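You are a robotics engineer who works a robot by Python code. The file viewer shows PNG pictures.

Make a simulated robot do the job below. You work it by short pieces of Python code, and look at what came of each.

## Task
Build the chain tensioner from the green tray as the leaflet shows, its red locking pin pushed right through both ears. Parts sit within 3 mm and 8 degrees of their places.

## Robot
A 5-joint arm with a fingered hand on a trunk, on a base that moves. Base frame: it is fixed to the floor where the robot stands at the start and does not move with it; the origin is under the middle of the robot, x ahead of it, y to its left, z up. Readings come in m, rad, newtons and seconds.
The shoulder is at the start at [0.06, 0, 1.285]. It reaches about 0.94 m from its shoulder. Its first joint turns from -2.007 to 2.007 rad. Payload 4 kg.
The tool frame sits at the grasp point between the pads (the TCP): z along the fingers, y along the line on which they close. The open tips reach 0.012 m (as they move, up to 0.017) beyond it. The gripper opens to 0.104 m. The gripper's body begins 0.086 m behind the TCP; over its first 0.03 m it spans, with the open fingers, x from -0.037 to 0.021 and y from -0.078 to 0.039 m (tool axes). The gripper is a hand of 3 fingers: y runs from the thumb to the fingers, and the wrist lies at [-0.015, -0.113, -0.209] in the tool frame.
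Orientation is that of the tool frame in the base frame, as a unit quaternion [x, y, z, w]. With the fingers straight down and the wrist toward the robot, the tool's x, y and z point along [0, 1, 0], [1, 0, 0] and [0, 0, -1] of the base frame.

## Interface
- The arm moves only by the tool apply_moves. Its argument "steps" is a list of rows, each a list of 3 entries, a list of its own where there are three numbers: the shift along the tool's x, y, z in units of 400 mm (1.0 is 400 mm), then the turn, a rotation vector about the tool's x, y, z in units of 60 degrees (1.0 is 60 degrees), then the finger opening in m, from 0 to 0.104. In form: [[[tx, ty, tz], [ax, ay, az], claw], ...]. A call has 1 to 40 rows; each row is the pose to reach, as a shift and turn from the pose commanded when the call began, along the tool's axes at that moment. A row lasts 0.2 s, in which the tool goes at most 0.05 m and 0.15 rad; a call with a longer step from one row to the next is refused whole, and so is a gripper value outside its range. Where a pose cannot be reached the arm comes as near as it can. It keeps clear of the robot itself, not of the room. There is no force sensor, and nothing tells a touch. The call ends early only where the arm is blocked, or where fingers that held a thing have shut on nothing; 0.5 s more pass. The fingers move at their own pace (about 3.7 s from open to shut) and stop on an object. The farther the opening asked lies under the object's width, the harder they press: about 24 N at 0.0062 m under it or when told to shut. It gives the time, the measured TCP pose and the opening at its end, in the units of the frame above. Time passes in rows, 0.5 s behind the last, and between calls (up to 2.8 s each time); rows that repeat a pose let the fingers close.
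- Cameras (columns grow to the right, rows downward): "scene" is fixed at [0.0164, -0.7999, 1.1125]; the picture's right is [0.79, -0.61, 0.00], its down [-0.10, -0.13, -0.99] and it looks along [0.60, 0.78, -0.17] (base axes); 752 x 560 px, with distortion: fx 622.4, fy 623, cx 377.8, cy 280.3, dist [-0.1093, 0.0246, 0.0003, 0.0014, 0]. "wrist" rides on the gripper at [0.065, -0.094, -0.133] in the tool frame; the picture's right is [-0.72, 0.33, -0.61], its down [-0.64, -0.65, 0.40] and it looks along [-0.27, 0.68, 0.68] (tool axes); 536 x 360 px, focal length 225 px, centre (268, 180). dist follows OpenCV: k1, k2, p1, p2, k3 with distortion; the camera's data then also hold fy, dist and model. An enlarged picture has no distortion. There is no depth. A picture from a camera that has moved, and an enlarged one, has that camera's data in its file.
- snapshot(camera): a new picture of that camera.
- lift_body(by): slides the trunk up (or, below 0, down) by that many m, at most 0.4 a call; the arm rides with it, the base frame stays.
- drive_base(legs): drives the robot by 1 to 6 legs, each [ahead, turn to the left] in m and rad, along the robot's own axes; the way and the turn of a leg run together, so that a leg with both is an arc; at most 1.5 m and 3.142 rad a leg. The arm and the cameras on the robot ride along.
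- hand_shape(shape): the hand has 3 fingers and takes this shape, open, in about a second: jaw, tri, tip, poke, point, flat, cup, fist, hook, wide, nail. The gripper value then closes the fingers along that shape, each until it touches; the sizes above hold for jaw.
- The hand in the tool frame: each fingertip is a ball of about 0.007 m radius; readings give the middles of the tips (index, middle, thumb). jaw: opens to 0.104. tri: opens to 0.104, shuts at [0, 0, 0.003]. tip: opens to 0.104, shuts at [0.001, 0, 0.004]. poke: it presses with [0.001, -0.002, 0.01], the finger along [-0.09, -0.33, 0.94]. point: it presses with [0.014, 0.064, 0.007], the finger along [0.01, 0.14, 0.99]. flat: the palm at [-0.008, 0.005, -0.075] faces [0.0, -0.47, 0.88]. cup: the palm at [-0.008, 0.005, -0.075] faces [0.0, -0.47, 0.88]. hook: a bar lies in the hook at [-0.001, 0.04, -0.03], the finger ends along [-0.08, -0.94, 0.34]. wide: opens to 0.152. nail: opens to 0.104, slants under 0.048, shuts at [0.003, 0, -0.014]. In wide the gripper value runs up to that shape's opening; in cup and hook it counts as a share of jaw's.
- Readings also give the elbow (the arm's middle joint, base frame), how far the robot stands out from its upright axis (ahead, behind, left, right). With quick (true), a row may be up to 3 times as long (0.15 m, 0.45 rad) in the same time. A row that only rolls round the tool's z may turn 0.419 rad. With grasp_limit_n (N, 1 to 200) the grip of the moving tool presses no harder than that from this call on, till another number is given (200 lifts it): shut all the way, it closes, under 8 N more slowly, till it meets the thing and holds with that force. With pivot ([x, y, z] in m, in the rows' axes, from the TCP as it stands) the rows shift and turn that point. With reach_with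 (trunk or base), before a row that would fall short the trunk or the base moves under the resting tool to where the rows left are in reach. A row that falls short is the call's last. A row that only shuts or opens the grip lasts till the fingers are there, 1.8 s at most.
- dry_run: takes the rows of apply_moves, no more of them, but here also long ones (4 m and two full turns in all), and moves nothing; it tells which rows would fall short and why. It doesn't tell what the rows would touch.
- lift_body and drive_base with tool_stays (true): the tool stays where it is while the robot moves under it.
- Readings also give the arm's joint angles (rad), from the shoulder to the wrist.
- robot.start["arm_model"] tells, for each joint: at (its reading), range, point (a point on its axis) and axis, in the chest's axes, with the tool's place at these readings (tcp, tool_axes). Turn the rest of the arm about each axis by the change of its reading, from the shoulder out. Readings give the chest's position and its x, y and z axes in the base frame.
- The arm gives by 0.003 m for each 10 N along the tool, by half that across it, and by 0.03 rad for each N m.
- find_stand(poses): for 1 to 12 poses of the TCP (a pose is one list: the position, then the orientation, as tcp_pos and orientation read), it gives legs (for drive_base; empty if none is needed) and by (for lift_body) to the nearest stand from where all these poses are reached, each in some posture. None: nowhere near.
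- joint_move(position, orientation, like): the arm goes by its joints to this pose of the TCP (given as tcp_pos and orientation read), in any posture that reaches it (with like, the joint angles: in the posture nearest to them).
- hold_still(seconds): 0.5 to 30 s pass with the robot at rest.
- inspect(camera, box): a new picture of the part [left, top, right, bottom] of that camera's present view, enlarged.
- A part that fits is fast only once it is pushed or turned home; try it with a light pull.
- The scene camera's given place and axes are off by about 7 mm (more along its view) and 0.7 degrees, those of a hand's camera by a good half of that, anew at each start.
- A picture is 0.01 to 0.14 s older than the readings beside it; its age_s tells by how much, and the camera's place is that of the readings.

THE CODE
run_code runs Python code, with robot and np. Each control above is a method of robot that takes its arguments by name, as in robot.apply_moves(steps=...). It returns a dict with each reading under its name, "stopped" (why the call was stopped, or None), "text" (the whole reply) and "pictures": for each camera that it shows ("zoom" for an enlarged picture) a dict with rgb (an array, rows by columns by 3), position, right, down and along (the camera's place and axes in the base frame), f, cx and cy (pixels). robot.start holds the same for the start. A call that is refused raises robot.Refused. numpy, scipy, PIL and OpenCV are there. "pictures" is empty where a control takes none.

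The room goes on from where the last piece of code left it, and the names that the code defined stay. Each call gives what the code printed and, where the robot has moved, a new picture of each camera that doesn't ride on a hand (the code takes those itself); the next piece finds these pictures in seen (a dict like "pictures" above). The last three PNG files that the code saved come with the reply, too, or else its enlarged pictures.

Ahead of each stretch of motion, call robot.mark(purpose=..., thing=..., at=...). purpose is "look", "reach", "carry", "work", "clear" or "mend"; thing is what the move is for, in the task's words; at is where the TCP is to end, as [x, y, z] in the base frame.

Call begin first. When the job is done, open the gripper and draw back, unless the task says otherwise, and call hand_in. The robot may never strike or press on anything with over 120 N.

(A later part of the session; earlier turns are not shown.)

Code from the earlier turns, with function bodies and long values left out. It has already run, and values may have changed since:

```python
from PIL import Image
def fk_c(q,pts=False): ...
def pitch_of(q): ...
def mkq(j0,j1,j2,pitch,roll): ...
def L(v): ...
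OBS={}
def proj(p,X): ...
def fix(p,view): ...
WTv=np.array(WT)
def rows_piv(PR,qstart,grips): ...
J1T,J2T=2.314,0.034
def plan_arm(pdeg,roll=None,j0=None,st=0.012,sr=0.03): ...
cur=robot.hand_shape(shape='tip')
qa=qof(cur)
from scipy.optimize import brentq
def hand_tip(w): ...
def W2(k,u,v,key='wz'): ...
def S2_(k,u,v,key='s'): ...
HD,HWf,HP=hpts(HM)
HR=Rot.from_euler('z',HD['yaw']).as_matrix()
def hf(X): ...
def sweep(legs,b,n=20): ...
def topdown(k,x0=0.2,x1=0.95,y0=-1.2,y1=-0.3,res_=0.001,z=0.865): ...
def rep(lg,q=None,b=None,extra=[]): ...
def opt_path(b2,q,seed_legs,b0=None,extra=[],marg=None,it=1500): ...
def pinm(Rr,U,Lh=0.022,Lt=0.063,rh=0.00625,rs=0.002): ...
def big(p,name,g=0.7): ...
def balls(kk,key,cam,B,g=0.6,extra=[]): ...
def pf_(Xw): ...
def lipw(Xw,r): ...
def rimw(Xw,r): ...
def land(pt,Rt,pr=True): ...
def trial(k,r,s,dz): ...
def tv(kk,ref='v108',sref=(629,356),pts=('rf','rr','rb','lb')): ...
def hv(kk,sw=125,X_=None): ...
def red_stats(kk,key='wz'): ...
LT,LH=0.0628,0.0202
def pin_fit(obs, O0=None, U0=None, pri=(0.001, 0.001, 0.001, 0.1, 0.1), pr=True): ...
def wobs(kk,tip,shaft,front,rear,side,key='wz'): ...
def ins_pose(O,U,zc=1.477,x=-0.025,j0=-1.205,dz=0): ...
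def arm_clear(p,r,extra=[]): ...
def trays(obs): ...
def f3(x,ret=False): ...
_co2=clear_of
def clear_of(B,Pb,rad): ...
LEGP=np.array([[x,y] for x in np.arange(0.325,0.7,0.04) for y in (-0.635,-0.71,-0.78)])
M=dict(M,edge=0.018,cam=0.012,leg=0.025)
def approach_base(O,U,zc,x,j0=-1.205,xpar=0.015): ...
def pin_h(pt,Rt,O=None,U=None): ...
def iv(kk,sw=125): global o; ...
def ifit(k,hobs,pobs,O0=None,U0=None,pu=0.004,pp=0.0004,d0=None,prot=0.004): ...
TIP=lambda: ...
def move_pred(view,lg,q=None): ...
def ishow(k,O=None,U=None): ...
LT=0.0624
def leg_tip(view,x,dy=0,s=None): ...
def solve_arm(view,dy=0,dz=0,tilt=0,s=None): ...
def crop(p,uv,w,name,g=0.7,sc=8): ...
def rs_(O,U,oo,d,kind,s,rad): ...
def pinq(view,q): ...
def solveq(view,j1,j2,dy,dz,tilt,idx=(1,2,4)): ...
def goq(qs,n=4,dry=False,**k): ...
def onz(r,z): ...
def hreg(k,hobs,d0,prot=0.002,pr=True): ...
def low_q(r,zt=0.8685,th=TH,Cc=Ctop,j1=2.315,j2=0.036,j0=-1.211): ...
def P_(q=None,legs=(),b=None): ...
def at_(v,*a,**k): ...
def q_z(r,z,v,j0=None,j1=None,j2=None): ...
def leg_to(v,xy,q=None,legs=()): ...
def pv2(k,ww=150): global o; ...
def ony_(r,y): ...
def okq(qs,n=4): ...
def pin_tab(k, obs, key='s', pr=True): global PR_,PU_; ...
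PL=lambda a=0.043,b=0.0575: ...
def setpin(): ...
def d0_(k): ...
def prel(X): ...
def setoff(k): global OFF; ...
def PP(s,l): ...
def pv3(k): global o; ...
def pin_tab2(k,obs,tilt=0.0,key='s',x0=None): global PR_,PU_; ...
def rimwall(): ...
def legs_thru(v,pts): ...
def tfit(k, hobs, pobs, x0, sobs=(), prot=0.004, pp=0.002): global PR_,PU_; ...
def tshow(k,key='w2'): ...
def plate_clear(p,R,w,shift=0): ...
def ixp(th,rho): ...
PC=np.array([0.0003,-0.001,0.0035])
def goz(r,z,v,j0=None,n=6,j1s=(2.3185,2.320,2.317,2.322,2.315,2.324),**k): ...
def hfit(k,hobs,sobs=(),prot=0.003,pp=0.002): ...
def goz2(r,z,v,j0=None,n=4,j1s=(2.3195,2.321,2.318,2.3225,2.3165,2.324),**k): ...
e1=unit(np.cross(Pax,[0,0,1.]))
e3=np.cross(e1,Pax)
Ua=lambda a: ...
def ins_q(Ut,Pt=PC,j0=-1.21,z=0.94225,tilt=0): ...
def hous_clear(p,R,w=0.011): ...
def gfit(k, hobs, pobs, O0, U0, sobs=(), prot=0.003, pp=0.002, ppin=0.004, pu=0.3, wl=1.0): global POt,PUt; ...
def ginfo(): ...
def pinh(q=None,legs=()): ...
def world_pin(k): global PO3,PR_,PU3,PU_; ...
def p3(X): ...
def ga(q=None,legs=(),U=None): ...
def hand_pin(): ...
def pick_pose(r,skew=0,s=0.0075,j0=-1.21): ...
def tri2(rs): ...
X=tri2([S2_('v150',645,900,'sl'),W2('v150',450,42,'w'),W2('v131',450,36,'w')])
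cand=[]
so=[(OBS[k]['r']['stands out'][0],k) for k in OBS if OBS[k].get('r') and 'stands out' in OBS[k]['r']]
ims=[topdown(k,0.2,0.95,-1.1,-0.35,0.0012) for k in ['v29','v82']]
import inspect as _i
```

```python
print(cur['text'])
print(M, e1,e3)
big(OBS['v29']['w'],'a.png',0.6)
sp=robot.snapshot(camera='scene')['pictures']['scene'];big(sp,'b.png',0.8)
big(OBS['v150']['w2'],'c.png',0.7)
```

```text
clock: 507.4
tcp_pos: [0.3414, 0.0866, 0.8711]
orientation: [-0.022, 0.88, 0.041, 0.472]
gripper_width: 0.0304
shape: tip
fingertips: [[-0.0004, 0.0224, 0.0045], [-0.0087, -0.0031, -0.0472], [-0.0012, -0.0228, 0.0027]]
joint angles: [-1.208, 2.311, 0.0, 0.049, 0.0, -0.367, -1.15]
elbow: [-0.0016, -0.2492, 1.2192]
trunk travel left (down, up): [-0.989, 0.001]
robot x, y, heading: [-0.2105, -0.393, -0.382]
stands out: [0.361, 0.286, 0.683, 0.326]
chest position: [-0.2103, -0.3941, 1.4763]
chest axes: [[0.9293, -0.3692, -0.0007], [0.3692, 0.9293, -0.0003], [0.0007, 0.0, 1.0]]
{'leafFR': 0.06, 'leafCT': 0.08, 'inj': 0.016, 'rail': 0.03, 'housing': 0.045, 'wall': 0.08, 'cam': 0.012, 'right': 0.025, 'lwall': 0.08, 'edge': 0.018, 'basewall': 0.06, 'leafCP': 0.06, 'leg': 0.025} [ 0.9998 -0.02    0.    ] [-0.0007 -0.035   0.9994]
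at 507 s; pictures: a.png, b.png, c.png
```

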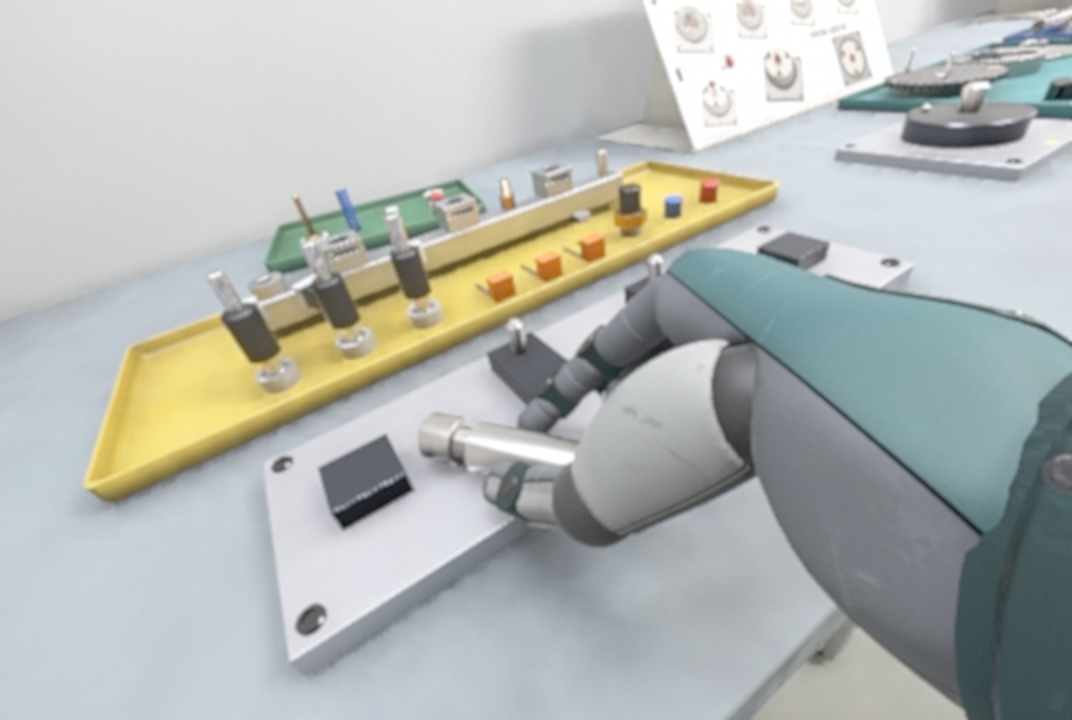

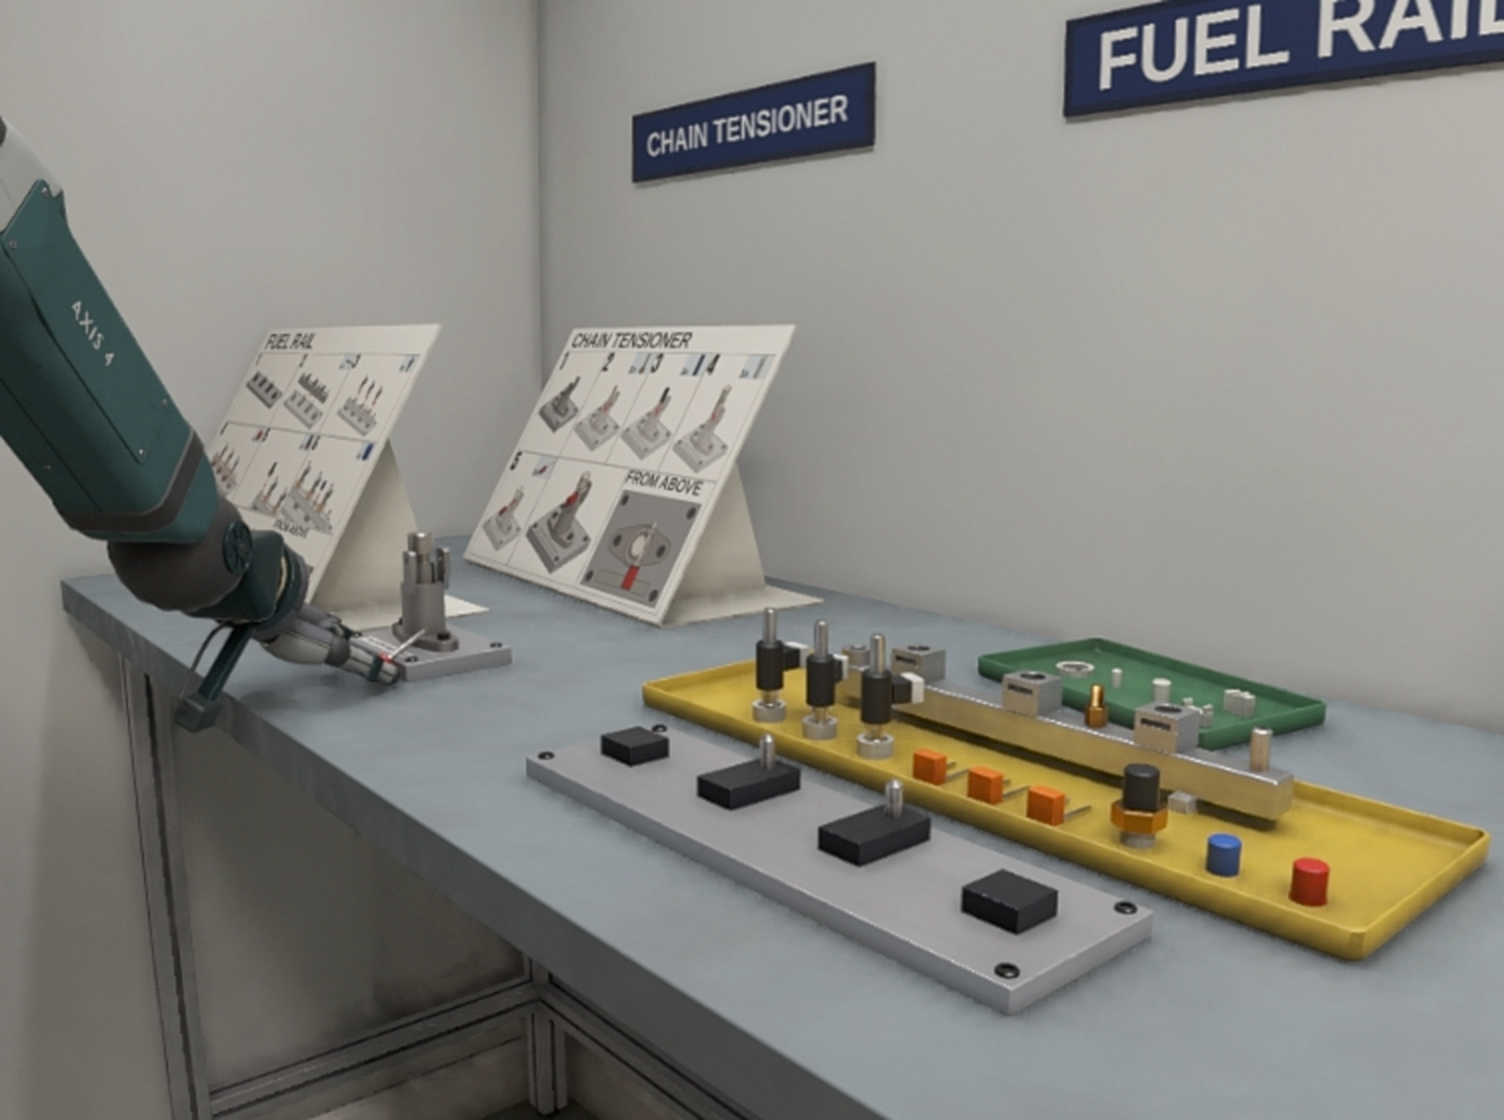

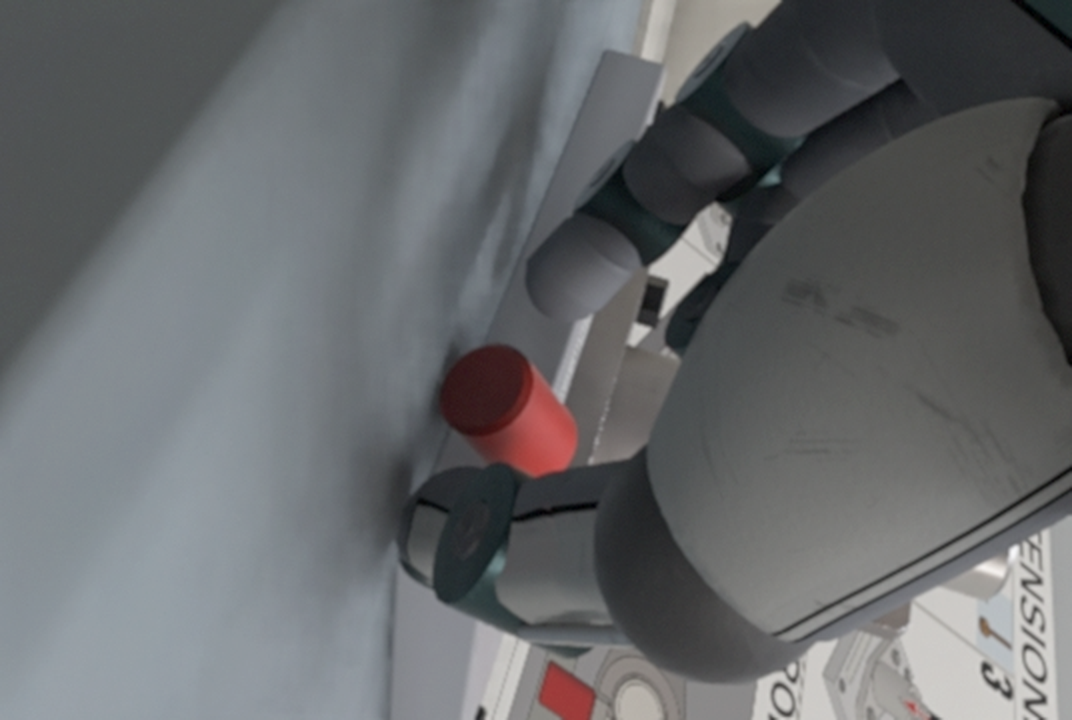

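```python
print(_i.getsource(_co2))
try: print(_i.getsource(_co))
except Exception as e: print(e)
LEGP=np.array([[x,y] for x in np.arange(0.348,0.7,0.04) for y in (-0.70,-0.74,-0.78,-0.84)])
for r in (-1.25,-1.2,-1.15,-1.1):
  for sk in (0,):
    q,b=pick_pose(r,sk,0.0075)
    p,R=P_(q,b=b);Ot,Ut=R.T@(PO3-p),R.T@PU3
    print('roll',r,'q',q.round(3),'b',b.round(4),'plate',plate_clear(p,R,0.030),plate_clear(p,R,0.011),'hous',hous_clear(p,R,0.03),'cam',hf(p+R@np.array([0.065,-0.094,-0.133])).round(3))
    rep([[0,0]],q,b)
    qi=ins_q(Ut,Ot+Ut*LT);
    h=brentq(lambda h:((P_(qi,b=(0,0,h))[1]@Ut)@HR)[1],-0.6,0.6)
    bi=np.r_[(HWf(0.0253,-0.00925,0.94225)-at_(Ot+Ut*LT,qi,b=(0,0,h)))[:2],h]
    print('   ins q',qi.round(3),'end base',bi.round(4),'mismatch %.1f'%np.degrees(0.0666-h),hous_clear(*P_(qi,b=bi)));rep([[0,0]],qi,bi)
print('now cam',hf(at_([0.065,-0.094,-0.133])))
```

```text
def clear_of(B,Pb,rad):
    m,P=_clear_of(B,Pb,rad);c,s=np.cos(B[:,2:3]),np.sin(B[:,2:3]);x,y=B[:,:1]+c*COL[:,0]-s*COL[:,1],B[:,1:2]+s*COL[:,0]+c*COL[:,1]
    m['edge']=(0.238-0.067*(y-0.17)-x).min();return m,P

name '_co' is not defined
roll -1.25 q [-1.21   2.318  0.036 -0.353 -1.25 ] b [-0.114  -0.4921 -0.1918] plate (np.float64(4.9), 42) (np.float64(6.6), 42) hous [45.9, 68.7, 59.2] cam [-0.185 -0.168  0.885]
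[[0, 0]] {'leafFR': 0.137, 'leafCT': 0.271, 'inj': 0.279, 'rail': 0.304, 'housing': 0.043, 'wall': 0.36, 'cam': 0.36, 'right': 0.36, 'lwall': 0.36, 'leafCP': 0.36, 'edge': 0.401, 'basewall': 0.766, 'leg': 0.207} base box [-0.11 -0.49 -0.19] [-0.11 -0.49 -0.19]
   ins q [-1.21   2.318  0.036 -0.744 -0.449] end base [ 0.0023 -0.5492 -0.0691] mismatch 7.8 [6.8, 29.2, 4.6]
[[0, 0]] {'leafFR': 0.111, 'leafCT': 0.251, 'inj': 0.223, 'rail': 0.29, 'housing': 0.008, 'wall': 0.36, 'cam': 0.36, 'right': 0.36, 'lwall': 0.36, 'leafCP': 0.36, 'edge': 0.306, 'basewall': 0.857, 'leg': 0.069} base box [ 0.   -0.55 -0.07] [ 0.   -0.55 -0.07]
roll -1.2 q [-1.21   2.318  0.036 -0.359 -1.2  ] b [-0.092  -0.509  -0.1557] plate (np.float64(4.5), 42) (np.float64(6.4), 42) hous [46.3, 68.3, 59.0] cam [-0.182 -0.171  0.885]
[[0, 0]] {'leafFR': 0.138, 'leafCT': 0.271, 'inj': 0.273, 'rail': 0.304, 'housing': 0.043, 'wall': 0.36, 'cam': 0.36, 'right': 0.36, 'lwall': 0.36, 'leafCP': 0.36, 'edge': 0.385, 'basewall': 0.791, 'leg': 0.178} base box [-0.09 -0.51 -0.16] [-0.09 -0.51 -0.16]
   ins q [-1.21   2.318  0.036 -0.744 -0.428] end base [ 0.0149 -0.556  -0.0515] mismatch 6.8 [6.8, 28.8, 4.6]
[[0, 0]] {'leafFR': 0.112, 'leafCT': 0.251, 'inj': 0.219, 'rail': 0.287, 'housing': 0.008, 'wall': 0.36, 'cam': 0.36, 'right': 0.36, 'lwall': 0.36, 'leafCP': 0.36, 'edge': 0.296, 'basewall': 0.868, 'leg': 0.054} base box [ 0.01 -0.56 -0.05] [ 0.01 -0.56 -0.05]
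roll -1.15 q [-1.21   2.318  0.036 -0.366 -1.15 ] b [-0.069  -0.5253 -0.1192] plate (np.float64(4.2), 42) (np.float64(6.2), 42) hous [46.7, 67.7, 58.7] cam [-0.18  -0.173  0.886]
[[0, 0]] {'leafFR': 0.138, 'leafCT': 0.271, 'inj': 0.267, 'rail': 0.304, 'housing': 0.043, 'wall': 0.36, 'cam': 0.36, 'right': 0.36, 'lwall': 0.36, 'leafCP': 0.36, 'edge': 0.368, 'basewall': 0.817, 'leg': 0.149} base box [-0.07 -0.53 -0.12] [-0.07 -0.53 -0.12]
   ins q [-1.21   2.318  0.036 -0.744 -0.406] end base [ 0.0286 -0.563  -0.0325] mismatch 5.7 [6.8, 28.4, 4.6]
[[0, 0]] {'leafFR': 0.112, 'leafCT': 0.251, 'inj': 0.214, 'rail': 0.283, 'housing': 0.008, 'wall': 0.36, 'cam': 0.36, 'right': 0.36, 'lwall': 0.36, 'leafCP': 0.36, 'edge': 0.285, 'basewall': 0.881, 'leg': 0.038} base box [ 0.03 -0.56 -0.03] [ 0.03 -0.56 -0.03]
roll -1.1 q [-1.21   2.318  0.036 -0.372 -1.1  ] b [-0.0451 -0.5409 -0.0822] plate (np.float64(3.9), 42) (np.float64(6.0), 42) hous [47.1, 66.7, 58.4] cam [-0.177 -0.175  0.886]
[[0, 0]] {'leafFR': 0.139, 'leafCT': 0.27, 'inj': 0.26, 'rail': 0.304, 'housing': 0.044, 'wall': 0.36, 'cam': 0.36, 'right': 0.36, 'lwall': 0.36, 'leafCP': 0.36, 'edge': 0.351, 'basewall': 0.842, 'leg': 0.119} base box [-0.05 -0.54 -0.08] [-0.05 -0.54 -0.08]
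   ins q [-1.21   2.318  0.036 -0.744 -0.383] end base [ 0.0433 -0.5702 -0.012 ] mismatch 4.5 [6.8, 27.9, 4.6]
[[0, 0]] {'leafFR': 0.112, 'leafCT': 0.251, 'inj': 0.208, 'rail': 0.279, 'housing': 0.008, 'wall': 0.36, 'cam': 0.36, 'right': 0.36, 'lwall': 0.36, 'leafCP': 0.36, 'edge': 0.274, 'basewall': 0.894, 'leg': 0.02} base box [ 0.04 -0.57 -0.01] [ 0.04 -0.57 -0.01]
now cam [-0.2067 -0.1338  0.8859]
at 507 s; pictures: none, as the robot has not moved
```

```python
qpk,bpk=pick_pose(-1.2,-0.5,0.0075);print(qpk,bpk)
for z in (0.915,0.98):
    qu=q_z(-1.2,z,PC,-1.207,2.3185,0.036)
    for seed in ([[-0.15,-0.2],[0.3,0.43]],[[-0.1,-0.1],[0.0,-0.3],[0.3,0.63]],[[0.0,-0.3],[0.3,0.53]],[[-0.2,-0.3],[0.05,-0.2],[0.35,0.73]]):
        print(z,end=' ');opt_path(bpk,qu,seed,it=600)
```

```text
[-1.21    2.3185  0.036  -0.3594 -1.2   ] [-0.0864 -0.5131 -0.1462]
0.915 cost 3.73 [[-0.4159, -1.5286], [0.618, 1.7644]] {'leafFR': 0.117, 'leafCT': 0.239, 'inj': 0.069, 'rail': 0.148, 'housing': 0.019, 'wall': 0.36, 'cam': 0.153, 'right': 0.025, 'lwall': 0.36, 'leafCP': 0.36, 'edge': 0.381, 'basewall': 0.306, 'leg': 0.171} base box [-0.39 -0.51 -1.91] [-0.09 -0.05 -0.15]
0.915 cost 6.29 [[-0.0693, -0.196], [0.249, -0.2014], [-0.0091, 0.6333]] {'leafFR': 0.117, 'leafCT': 0.181, 'inj': -0.009, 'rail': -0.002, 'housing': 0.01, 'wall': 0.244, 'cam': 0.36, 'right': 0.172, 'lwall': 0.36, 'leafCP': 0.332, 'edge': 0.289, 'basewall': 0.58, 'leg': 0.146} base box [-0.27 -0.52 -0.78] [-0.08 -0.36 -0.15]
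0.915 cost 3.73 [[-0.4159, -1.5286], [0.618, 1.7644]] {'leafFR': 0.117, 'leafCT': 0.239, 'inj': 0.069, 'rail': 0.148, 'housing': 0.019, 'wall': 0.36, 'cam': 0.153, 'right': 0.025, 'lwall': 0.36, 'leafCP': 0.36, 'edge': 0.381, 'basewall': 0.306, 'leg': 0.171} base box [-0.39 -0.51 -1.91] [-0.09 -0.05 -0.15]
0.915 cost 2.69 [[-0.2651, -0.425], [0.1915, -0.0871], [0.2547, 0.7479]] {'leafFR': 0.117, 'leafCT': 0.236, 'inj': 0.064, 'rail': 0.141, 'housing': 0.019, 'wall': 0.36, 'cam': 0.36, 'right': 0.252, 'lwall': 0.36, 'leafCP': 0.36, 'edge': 0.381, 'basewall': 0.458, 'leg': 0.171} base box [-0.43 -0.51 -0.89] [-0.09 -0.25 -0.15]
0.98 cost 4.06 [[0.2306, -0.701], [-0.0557, 0.9369]] {'leafFR': 0.117, 'leafCT': 0.188, 'inj': 0.012, 'rail': 0.037, 'housing': 0.022, 'wall': 0.169, 'cam': 0.36, 'right': 0.005, 'lwall': 0.36, 'leafCP': 0.081, 'edge': 0.223, 'basewall': 0.631, 'leg': 0.035} base box [-0.21 -0.54 -1.08] [-0.04 -0.39 -0.15]
0.98 cost 1.98 [[-0.2714, -0.5258], [0.2874, 0.1567], [0.163, 0.605]] {'leafFR': 0.117, 'leafCT': 0.239, 'inj': 0.044, 'rail': 0.119, 'housing': 0.029, 'wall': 0.36, 'cam': 0.36, 'right': 0.258, 'lwall': 0.36, 'leafCP': 0.36, 'edge': 0.381, 'basewall': 0.453, 'leg': 0.171} base box [-0.42 -0.51 -0.91] [-0.09 -0.23 -0.15]
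0.98 cost 4.06 [[0.2306, -0.701], [-0.0557, 0.9369]] {'leafFR': 0.117, 'leafCT': 0.188, 'inj': 0.012, 'rail': 0.037, 'housing': 0.022, 'wall': 0.169, 'cam': 0.36, 'right': 0.005, 'lwall': 0.36, 'leafCP': 0.081, 'edge': 0.223, 'basewall': 0.631, 'leg': 0.035} base box [-0.21 -0.54 -1.08] [-0.04 -0.39 -0.15]
0.98 cost 1.98 [[-0.2714, -0.5259], [0.2874, 0.1568], [0.163, 0.605]] {'leafFR': 0.117, 'leafCT': 0.239, 'inj': 0.044, 'rail': 0.119, 'housing': 0.029, 'wall': 0.36, 'cam': 0.36, 'right': 0.258, 'lwall': 0.36, 'leafCP': 0.36, 'edge': 0.381, 'basewall': 0.453, 'leg': 0.171} base box [-0.42 -0.51 -0.91] [-0.09 -0.23 -0.15]
at 507 s; pictures: none, as the robot has not moved
```

```python
def pin_clear(p,R,w):
    H=hand_tip(w)[:63];X=np.array([p+R@h[:3] for h in H])-PO3;s=X@PU3;r=np.linalg.norm(X-np.outer(s,PU3),axis=1)
    d1=np.hypot(np.maximum(r-0.0069,0),np.maximum(np.maximum(-s,s-LH),0));d2=np.hypot(np.maximum(r-0.002,0),np.maximum(np.maximum(-s,s-LT),0))
    d=np.minimum(d1,d2)-H[:,3];return [round(float(d[i:i+21].min())*1e3,1) for i in (0,21,42)]
q1=q_z(-1.15,0.882,PC,-1.203,2.3185,0.036);q2=q_z(-1.17,0.90,PC,-1.205,2.3185,0.036);qu=q_z(-1.2,0.925,PC,-1.21,2.3185,0.036)
Q=[qa,q1,q2,qu]
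for a,b in zip(Q[:-1],Q[1:]):
    for t in np.linspace(0,1,5)[:-1]:
        q=a+(b-a)*t;print(pin_clear(*P_(q),0.030),p3(at_(PC,q)),plate_clear(*P_(q),0.03),hous_clear(*P_(q),0.03))
lg=opt_path(bpk,qu,[[-0.2714,-0.5258],[0.2874,0.1567],[0.163,0.605]],marg=dict(M,housing=0.015),it=600)
B=sweep(lg,np.array(cur['robot x, y, heading']),20);print(min(min(hous_clear(*P_(qu,b=b),0.03)) for b in B),min(min(pin_clear(*P_(qu,b=b),0.03)) for b in B))
print(okq([q1,q2,qu],2))
```

```text
[12.0, 20.2, 2.9] [10.9  2.7 -2.2] (np.float64(6.1), 42) [36.5, 55.9, 58.2]
[11.8, 22.3, 2.8] [14.   2.8  0. ] (np.float64(4.2), 42) [34.5, 54.3, 56.5]
[12.0, 24.4, 3.0] [17.1  2.9  2.4] (np.float64(2.4), 42) [32.5, 52.8, 54.8]
[12.9, 26.5, 3.5] [20.2  3.   4.7] (np.float64(1.1), 42) [30.6, 51.2, 53.2]
[14.4, 28.6, 4.2] [23.2  3.   7.1] (np.float64(1.2), 42) [28.8, 49.7, 51.7]
[18.0, 32.0, 4.6] [26.6  4.2 10.5] (np.float64(3.7), 42) [27.0, 48.6, 49.3]
[22.0, 35.3, 6.2] [30.   5.5 13.9] (np.float64(7.1), 42) [25.4, 47.8, 47.1]
[25.1, 38.7, 8.9] [33.3  6.6 17.4] (np.float64(10.5), 42) [23.8, 47.1, 44.4]
[28.2, 42.2, 12.3] [36.6  7.8 21. ] (np.float64(13.9), 42) [22.4, 46.4, 40.7]
[32.8, 47.2, 17.3] [40.7  9.6 26. ] (np.float64(19.1), 42) [21.0, 45.9, 36.1]
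[37.6, 52.4, 21.3] [44.7 11.3 31. ] (np.float64(24.9), 42) [19.7, 45.6, 32.2]
[42.7, 57.7, 25.6] [48.6 13.  36.2] (np.float64(30.9), 42) [18.8, 45.5, 29.2]
cost 1.08 [[-0.2911, -0.5541], [0.3161, 0.2163], [0.1541, 0.5736]] {'leafFR': 0.114, 'leafCT': 0.224, 'inj': 0.033, 'rail': 0.109, 'housing': 0.014, 'wall': 0.36, 'cam': 0.36, 'right': 0.268, 'lwall': 0.36, 'leafCP': 0.36, 'edge': 0.381, 'basewall': 0.441, 'leg': 0.171} base box [-0.44 -0.51 -0.94] [-0.09 -0.22 -0.15]
12.7 30.2
True
at 507 s; pictures: scene
```

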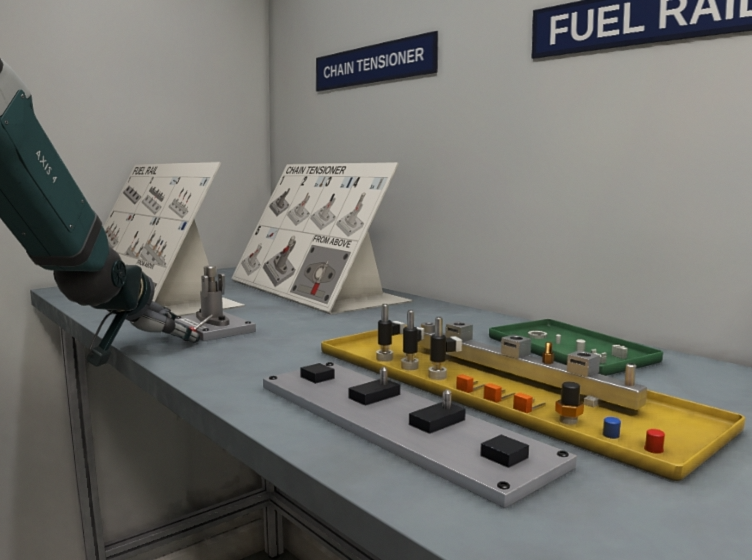

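```python
for j0 in (-1.211,-1.208,-1.206):
  for j1 in (2.3185,2.322):
    q1=q_z(-1.15,0.882,PC,j0,j1,0.036);q2=q_z(-1.17,0.90,PC,j0,j1,0.036);Q=[qa,q1,q2,qu]
    qs=[a+(b-a)*t for a,b in zip(Q[:-1],Q[1:]) for t in np.linspace(0,1,7)[:-1]]
    print(j0,j1,np.min([pin_clear(*P_(q),0.030) for q in qs],0),min(plate_clear(*P_(q),0.03)[0] for q in qs),okq([q1,q2,qu],2))
```

```text
-1.211 2.3185 [12.  20.2  0.2] 3.7 True
-1.211 2.322 [12.  20.2  0.5] 4.1 False
-1.208 2.3185 [12.  20.2  1.4] 2.7 True
-1.208 2.322 [12.  20.2  1.7] 3.1 False
-1.206 2.3185 [12.  20.2  2.1] 2.0 True
-1.206 2.322 [12.  20.2  2.3] 2.4 False
at 507 s; pictures: scene
```

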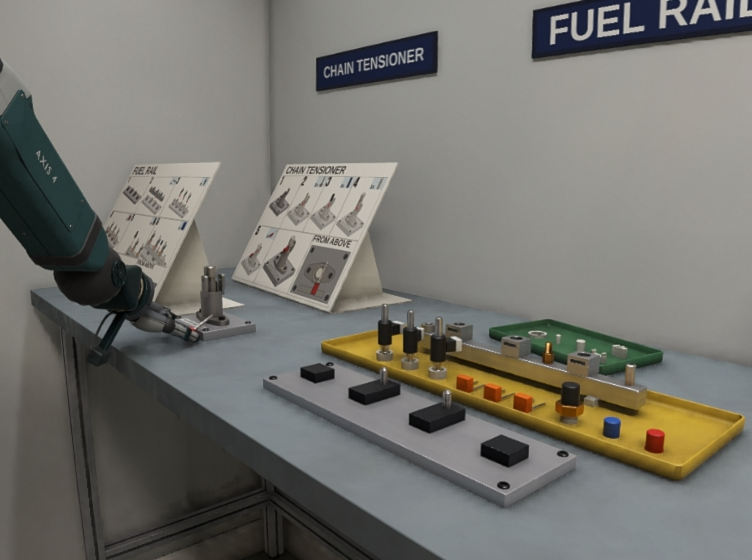

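```python
q1=q_z(-1.15,0.880,PC,-1.208,2.3185,0.036);q2=q_z(-1.17,0.90,PC,-1.209,2.3185,0.036);Q=[qa,q1,q2,qu]
qs=[a+(b-a)*t for a,b in zip(Q[:-1],Q[1:]) for t in np.linspace(0,1,7)[:-1]]
print(np.min([pin_clear(*P_(q),0.038) for q in qs],0),min(plate_clear(*P_(q),0.038)[0] for q in qs))
robot.mark(purpose='reach',thing='red locking pin',at=L(PO3+PU3*0.0075))
GR=0.038
goq([q1,q2,qu],3)
pv3('v151');print(at_(PC))
```

```text
[15.9 20.2  5.1] 2.6
every row is in reach
[-1.21   2.309  0.051 -0.454 -1.155] pitch 19.2 [0.3466, 0.0932, 0.8898] 0.0389 ["out of reach, approached as far as the arm can: row 5 (row 5: the arm would meet the robot's body; short by 0.007 m and 0.035 rad)"]
dq err [ 0.     -0.0095  0.015   0.1604  0.045 ] None
thumb [18.8  4.3 28.7] [[0.0004, 0.0256, 0.0044], [-0.0087, -0.0031, -0.0472], [-0.0003, -0.0269, 0.0031]]
[0.3519 0.092  0.8874]
at 509 s; pictures: scene, a.png, b.png, c.png
```

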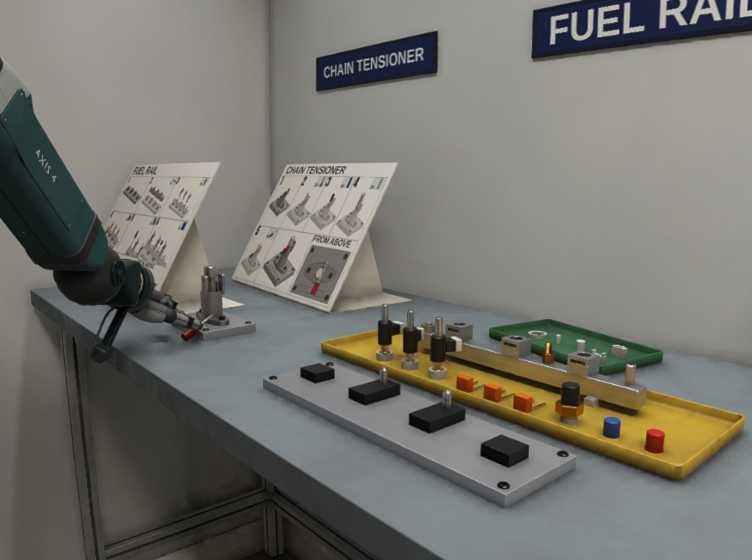

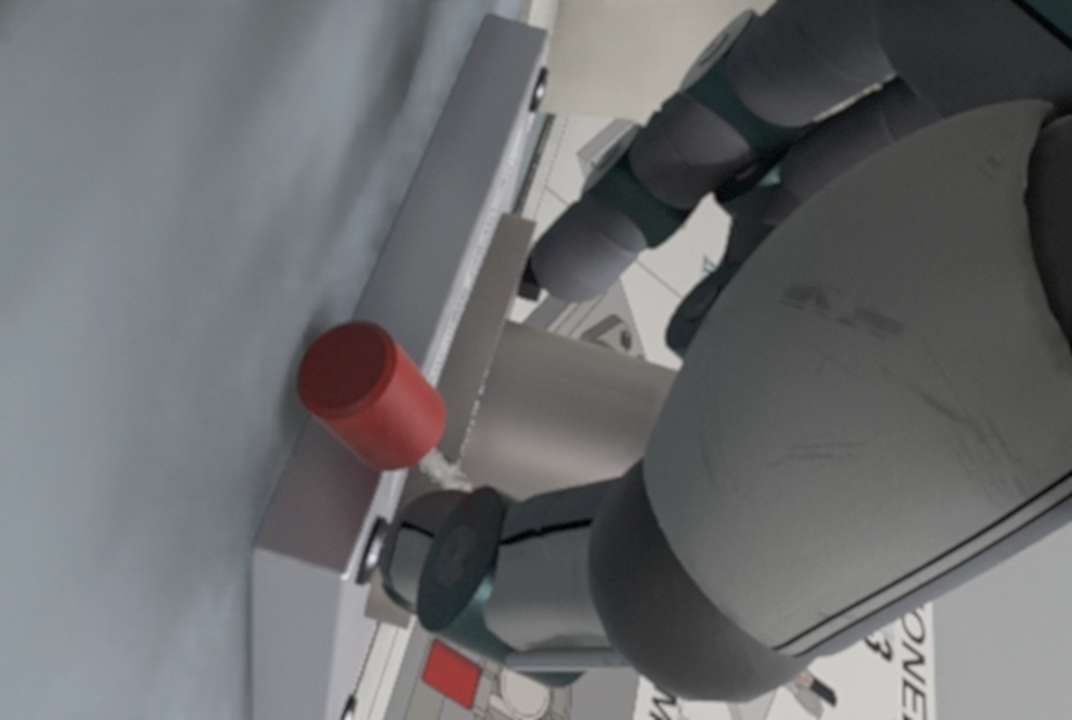

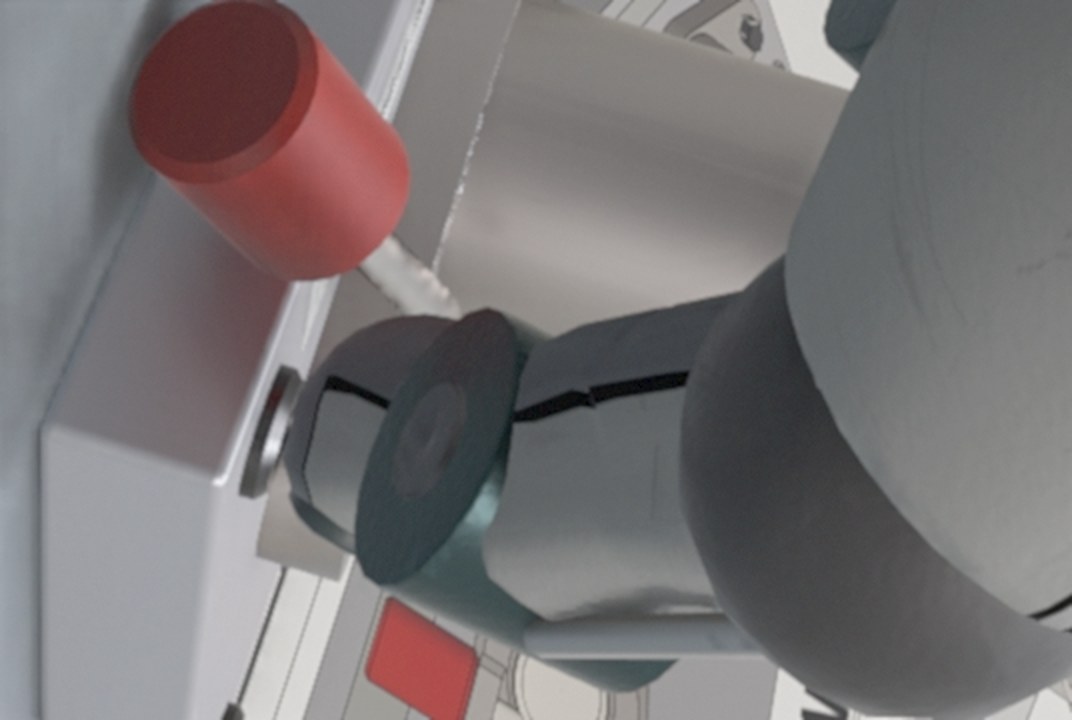

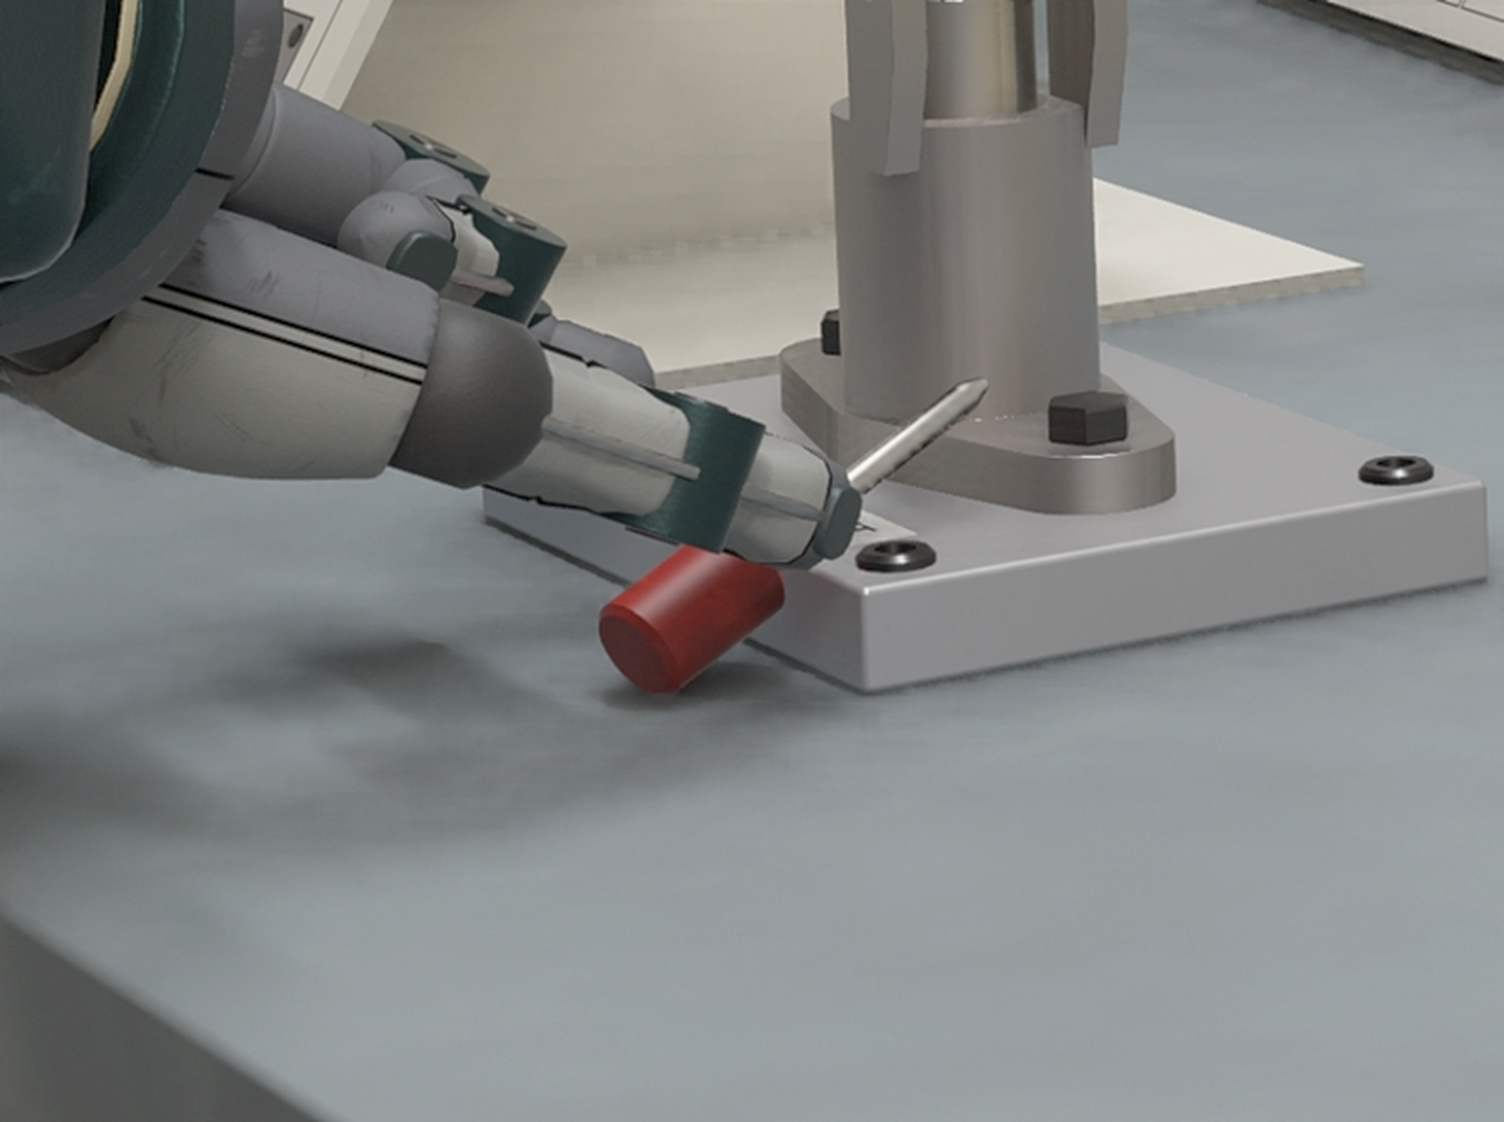

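```python
goz2(-1.2,0.925,PC,j0=-1.21,n=3)
print(at_(PC),hous_clear(*P_(),0.038),pin_clear(*P_(),0.038))
pv3('v152')
e=pinm(PO3,PU3,LH,LT,0.0069,0.002)+PL(0.044,0.0588)
balls('v152','s','s',[],extra=e).save('c.png')
```

```text
no way
[0.3519 0.092  0.8874] [28.3, 51.0, 50.3] [26.1, 34.6, 4.5]
thumb [18.8  4.3 28.7] [[0.0004, 0.0256, 0.0044], [-0.0087, -0.0031, -0.0472], [-0.0003, -0.0269, 0.0031]]
at 509 s; pictures: scene, a.png, b.png, c.png
```

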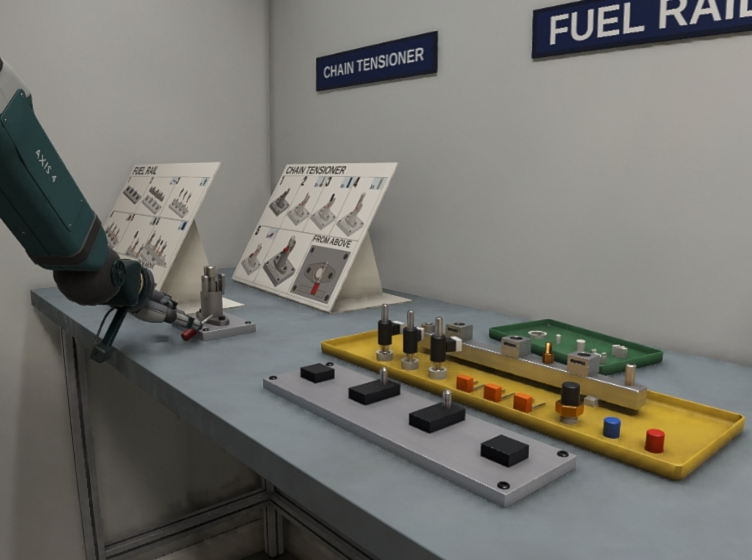

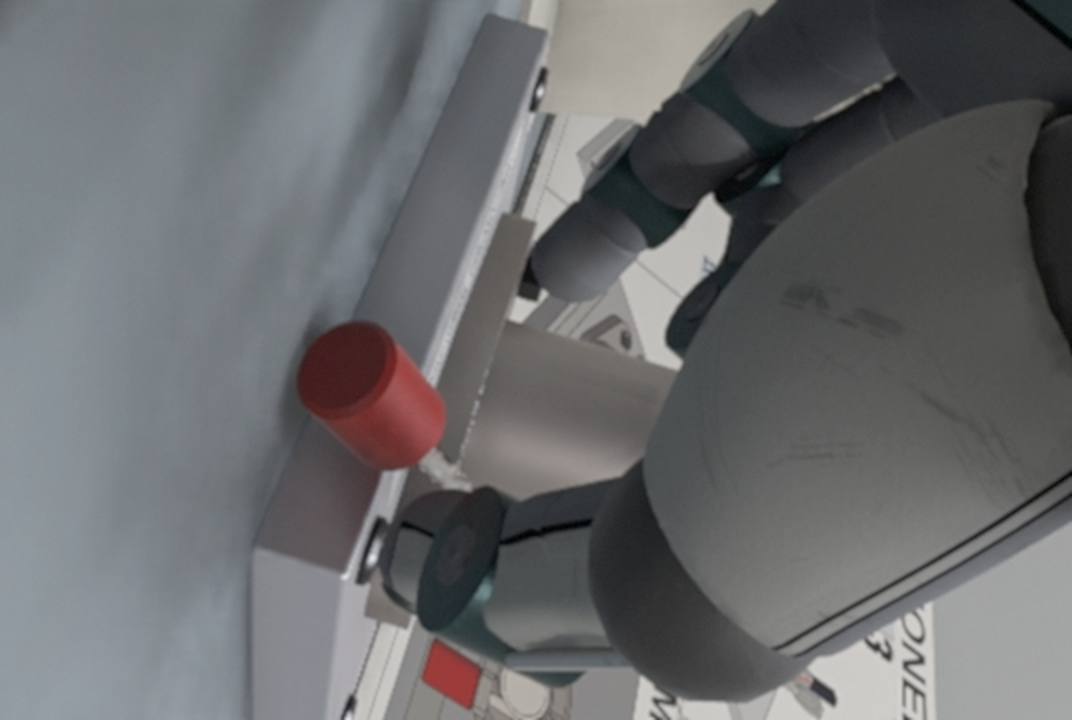

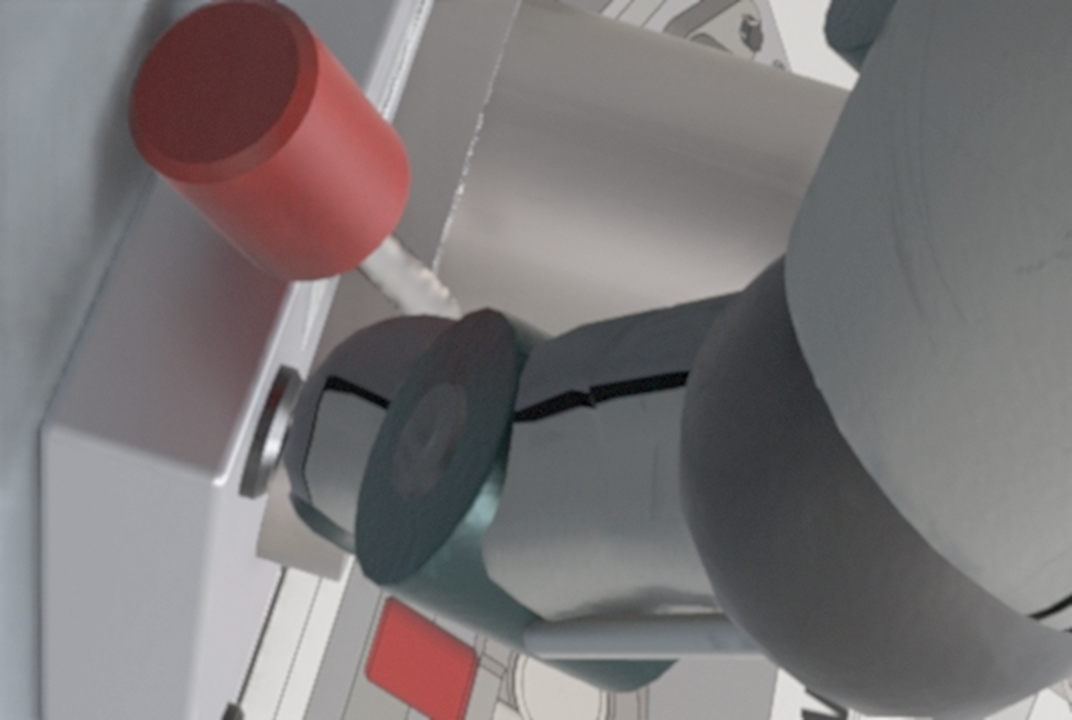

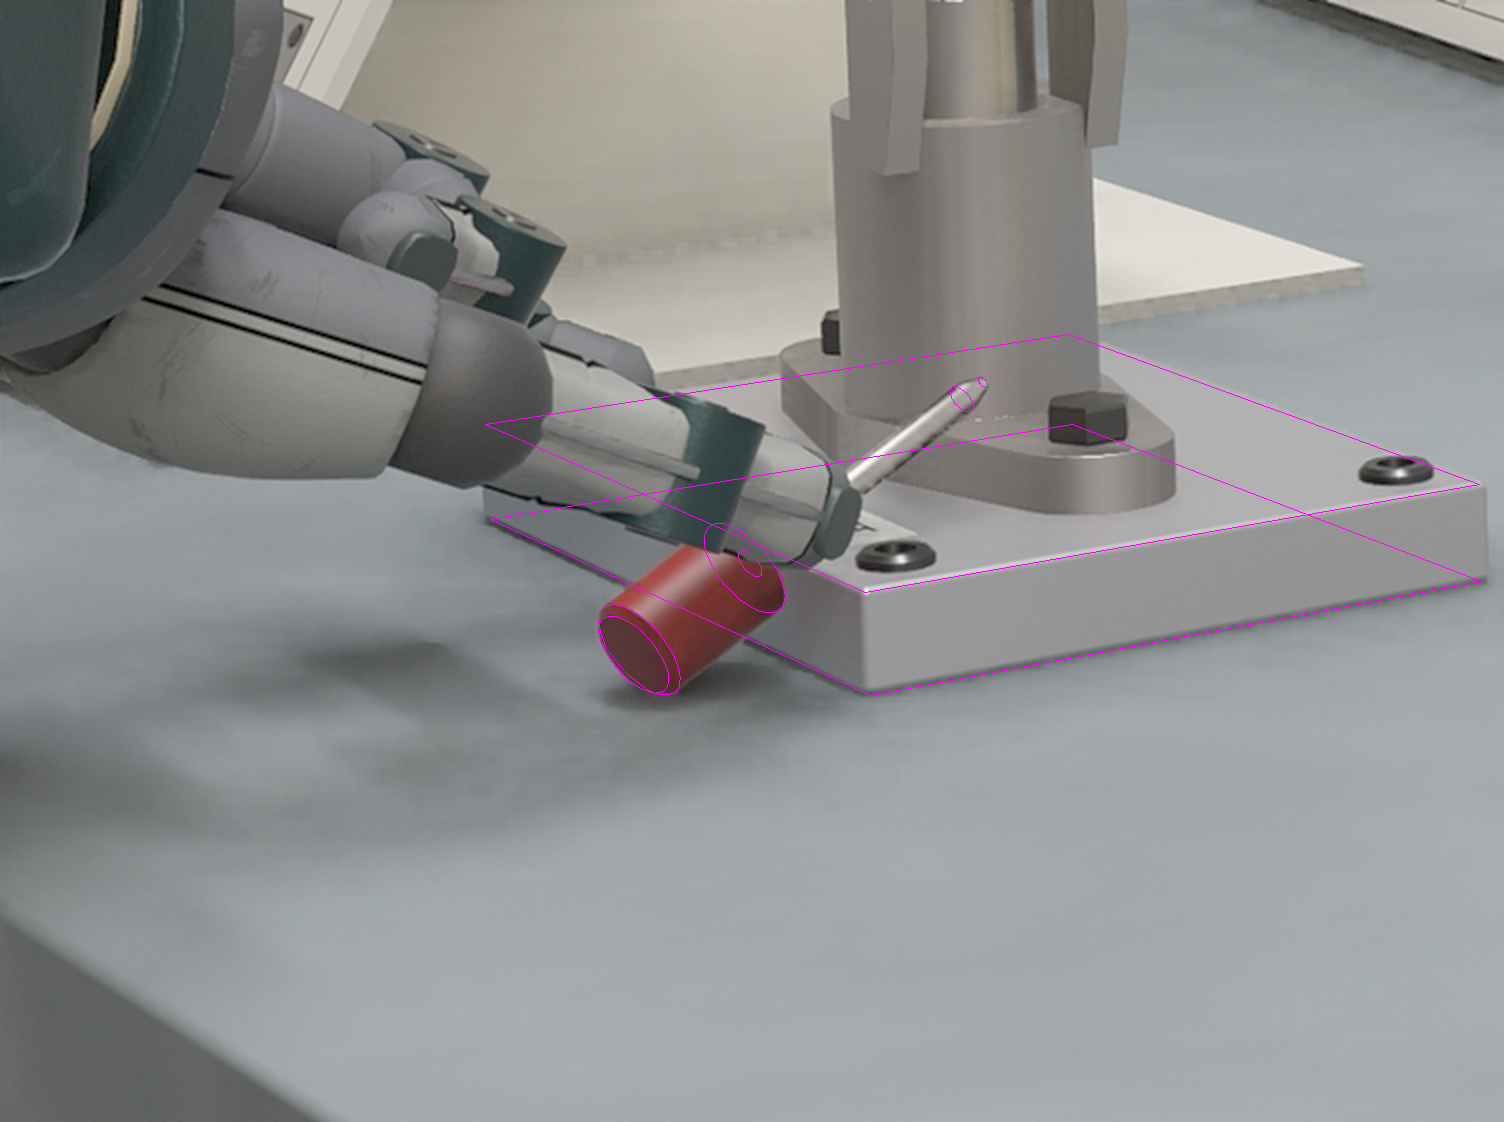

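```python
def dtxt(qs,n):
    Q=[qa]+list(qs);PR=[fk_c(a+(b-a)*t) for a,b in zip(Q[:-1],Q[1:]) for t in np.linspace(0,1,n+1)[1:]]
    return robot.dry_run(steps=rows_piv(PR,qa,[GR]*40),pivot=L(WTv))['text'].split('\n')[0][:110]
for j0 in (-1.21,-1.2):
  for j1 in (2.312,2.315,2.3185,2.322,2.326):
    print(j0,j1,[dtxt([q_z(-1.2,0.925,PC,j0,j1,0.036)],n)[:70] for n in (3,6)])
```

```text
-1.21 2.312 ["would fall short: row 1, 2, 3 (row 1: the arm would meet the robot's b", 'would fall short: row 1, 2, 3, 4, 5, 6 (row 1: the arm would meet the ']
-1.21 2.315 ["would fall short: row 1, 2, 3 (row 1: the arm would meet the robot's b", 'would fall short: row 1, 2, 3, 4, 5, 6 (row 1: the arm would meet the ']
-1.21 2.3185 ["would fall short: row 1, 2, 3 (row 1: the arm would meet the robot's b", 'would fall short: row 1, 2, 3, 4, 5, 6 (row 1: the arm would meet the ']
-1.21 2.322 ["would fall short: row 1, 2, 3 (row 1: the arm would meet the robot's b", 'would fall short: row 1, 2, 3, 4, 5, 6 (row 1: the arm would meet the ']
-1.21 2.326 ["would fall short: row 1, 2, 3 (row 1: the arm would meet the robot's b", 'would fall short: row 1, 2, 3, 4, 5, 6 (row 1: the arm would meet the ']
-1.2 2.312 ["would fall short: row 1, 2, 3 (row 1: the arm would meet the robot's b", 'would fall short: row 1, 2, 3, 4, 5, 6 (row 1: the arm would meet the ']
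-1.2 2.315 ["would fall short: row 1, 2, 3 (row 1: the arm would meet the robot's b", 'would fall short: row 1, 2, 3, 4, 5, 6 (row 1: the arm would meet the ']
-1.2 2.3185 ["would fall short: row 1, 2, 3 (row 1: the arm would meet the robot's b", 'would fall short: row 1, 2, 3, 4, 5, 6 (row 1: the arm would meet the ']
-1.2 2.322 ["would fall short: row 1, 2, 3 (row 1: the arm would meet the robot's b", 'would fall short: row 1, 2, 3, 4, 5, 6 (row 1: the arm would meet the ']
-1.2 2.326 ["would fall short: row 1, 2, 3 (row 1: the arm would meet the robot's b", 'would fall short: row 1, 2, 3, 4, 5, 6 (row 1: the arm would meet the ']
at 509 s; pictures: scene
```

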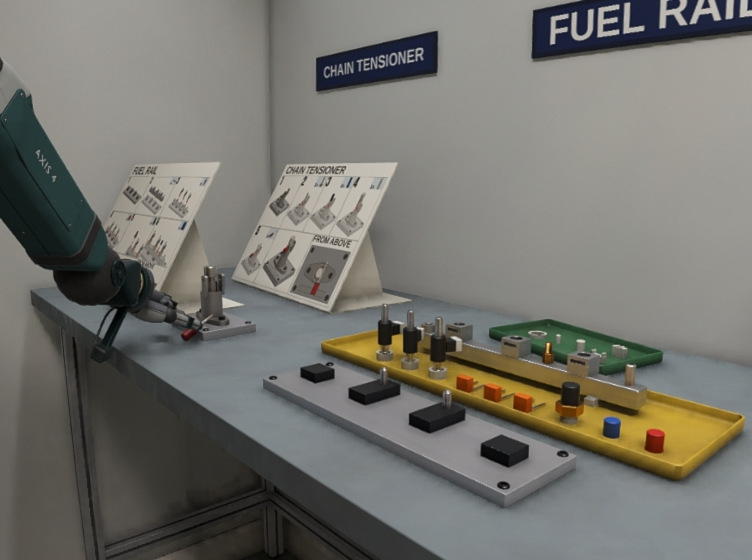

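```python
print(J1T,J2T)
pd_=np.degrees(pitch_of(qu));print(pd_)
PR,n=plan_arm(pd_,-1.2,-1.21)
print(robot.dry_run(steps=rows_piv(PR,qa,[GR]*40),pivot=L(WTv))['text'][:200])
for j1,j2 in ((2.315,0.034),(2.3185,0.036),(2.316,0.045),(2.313,0.05),(2.32,0.03)):
    q=mkq(qa[0],j1,j2,pitch_of(qa),qa[4]);print(j1,j2,dtxt([q],4)[:60],dtxt([mkq(qa[0],j1,j2,pitch_of(qu),-1.2)],14)[:90])
```

```text
2.314 0.034
9.699954142135049
  rows 14 ok dj -0.006..-0.005 bad 1 want -0.0037 use -0.0055 d -0.00053
every row is in reach
fingertips at the last pose, as now bent (base frame): [[0.359, 0.131, 0.934], [0.319, 0.092, 0.955], [0.364, 0.079, 0.925]]
2.315 0.034 every row is in reach would fall short: row 2, 3, 4, 5, 6, 7, 8, 9, 10, 11, 12, 13, 14 (row 2: the arm would mee
2.3185 0.036 every row is in reach would fall short: row 2, 3, 4, 5, 6, 7, 8, 9, 10, 11, 12, 13, 14 (row 2: the arm would mee
2.316 0.045 would fall short: row 4 (row 4: the arm would meet the robot would fall short: row 2, 3, 4, 5, 6, 7, 8, 9, 10, 11, 12, 13, 14 (row 2: the arm would mee
2.313 0.05 every row is in reach would fall short: row 2, 3, 4, 5, 6, 7, 8, 9, 10, 11, 12, 13, 14 (row 2: the arm would mee
2.32 0.03 every row is in reach would fall short: row 2, 3, 4, 5, 6, 7, 8, 9, 10, 11, 12, 13, 14 (row 2: the arm would mee
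at 509 s; pictures: scene
```

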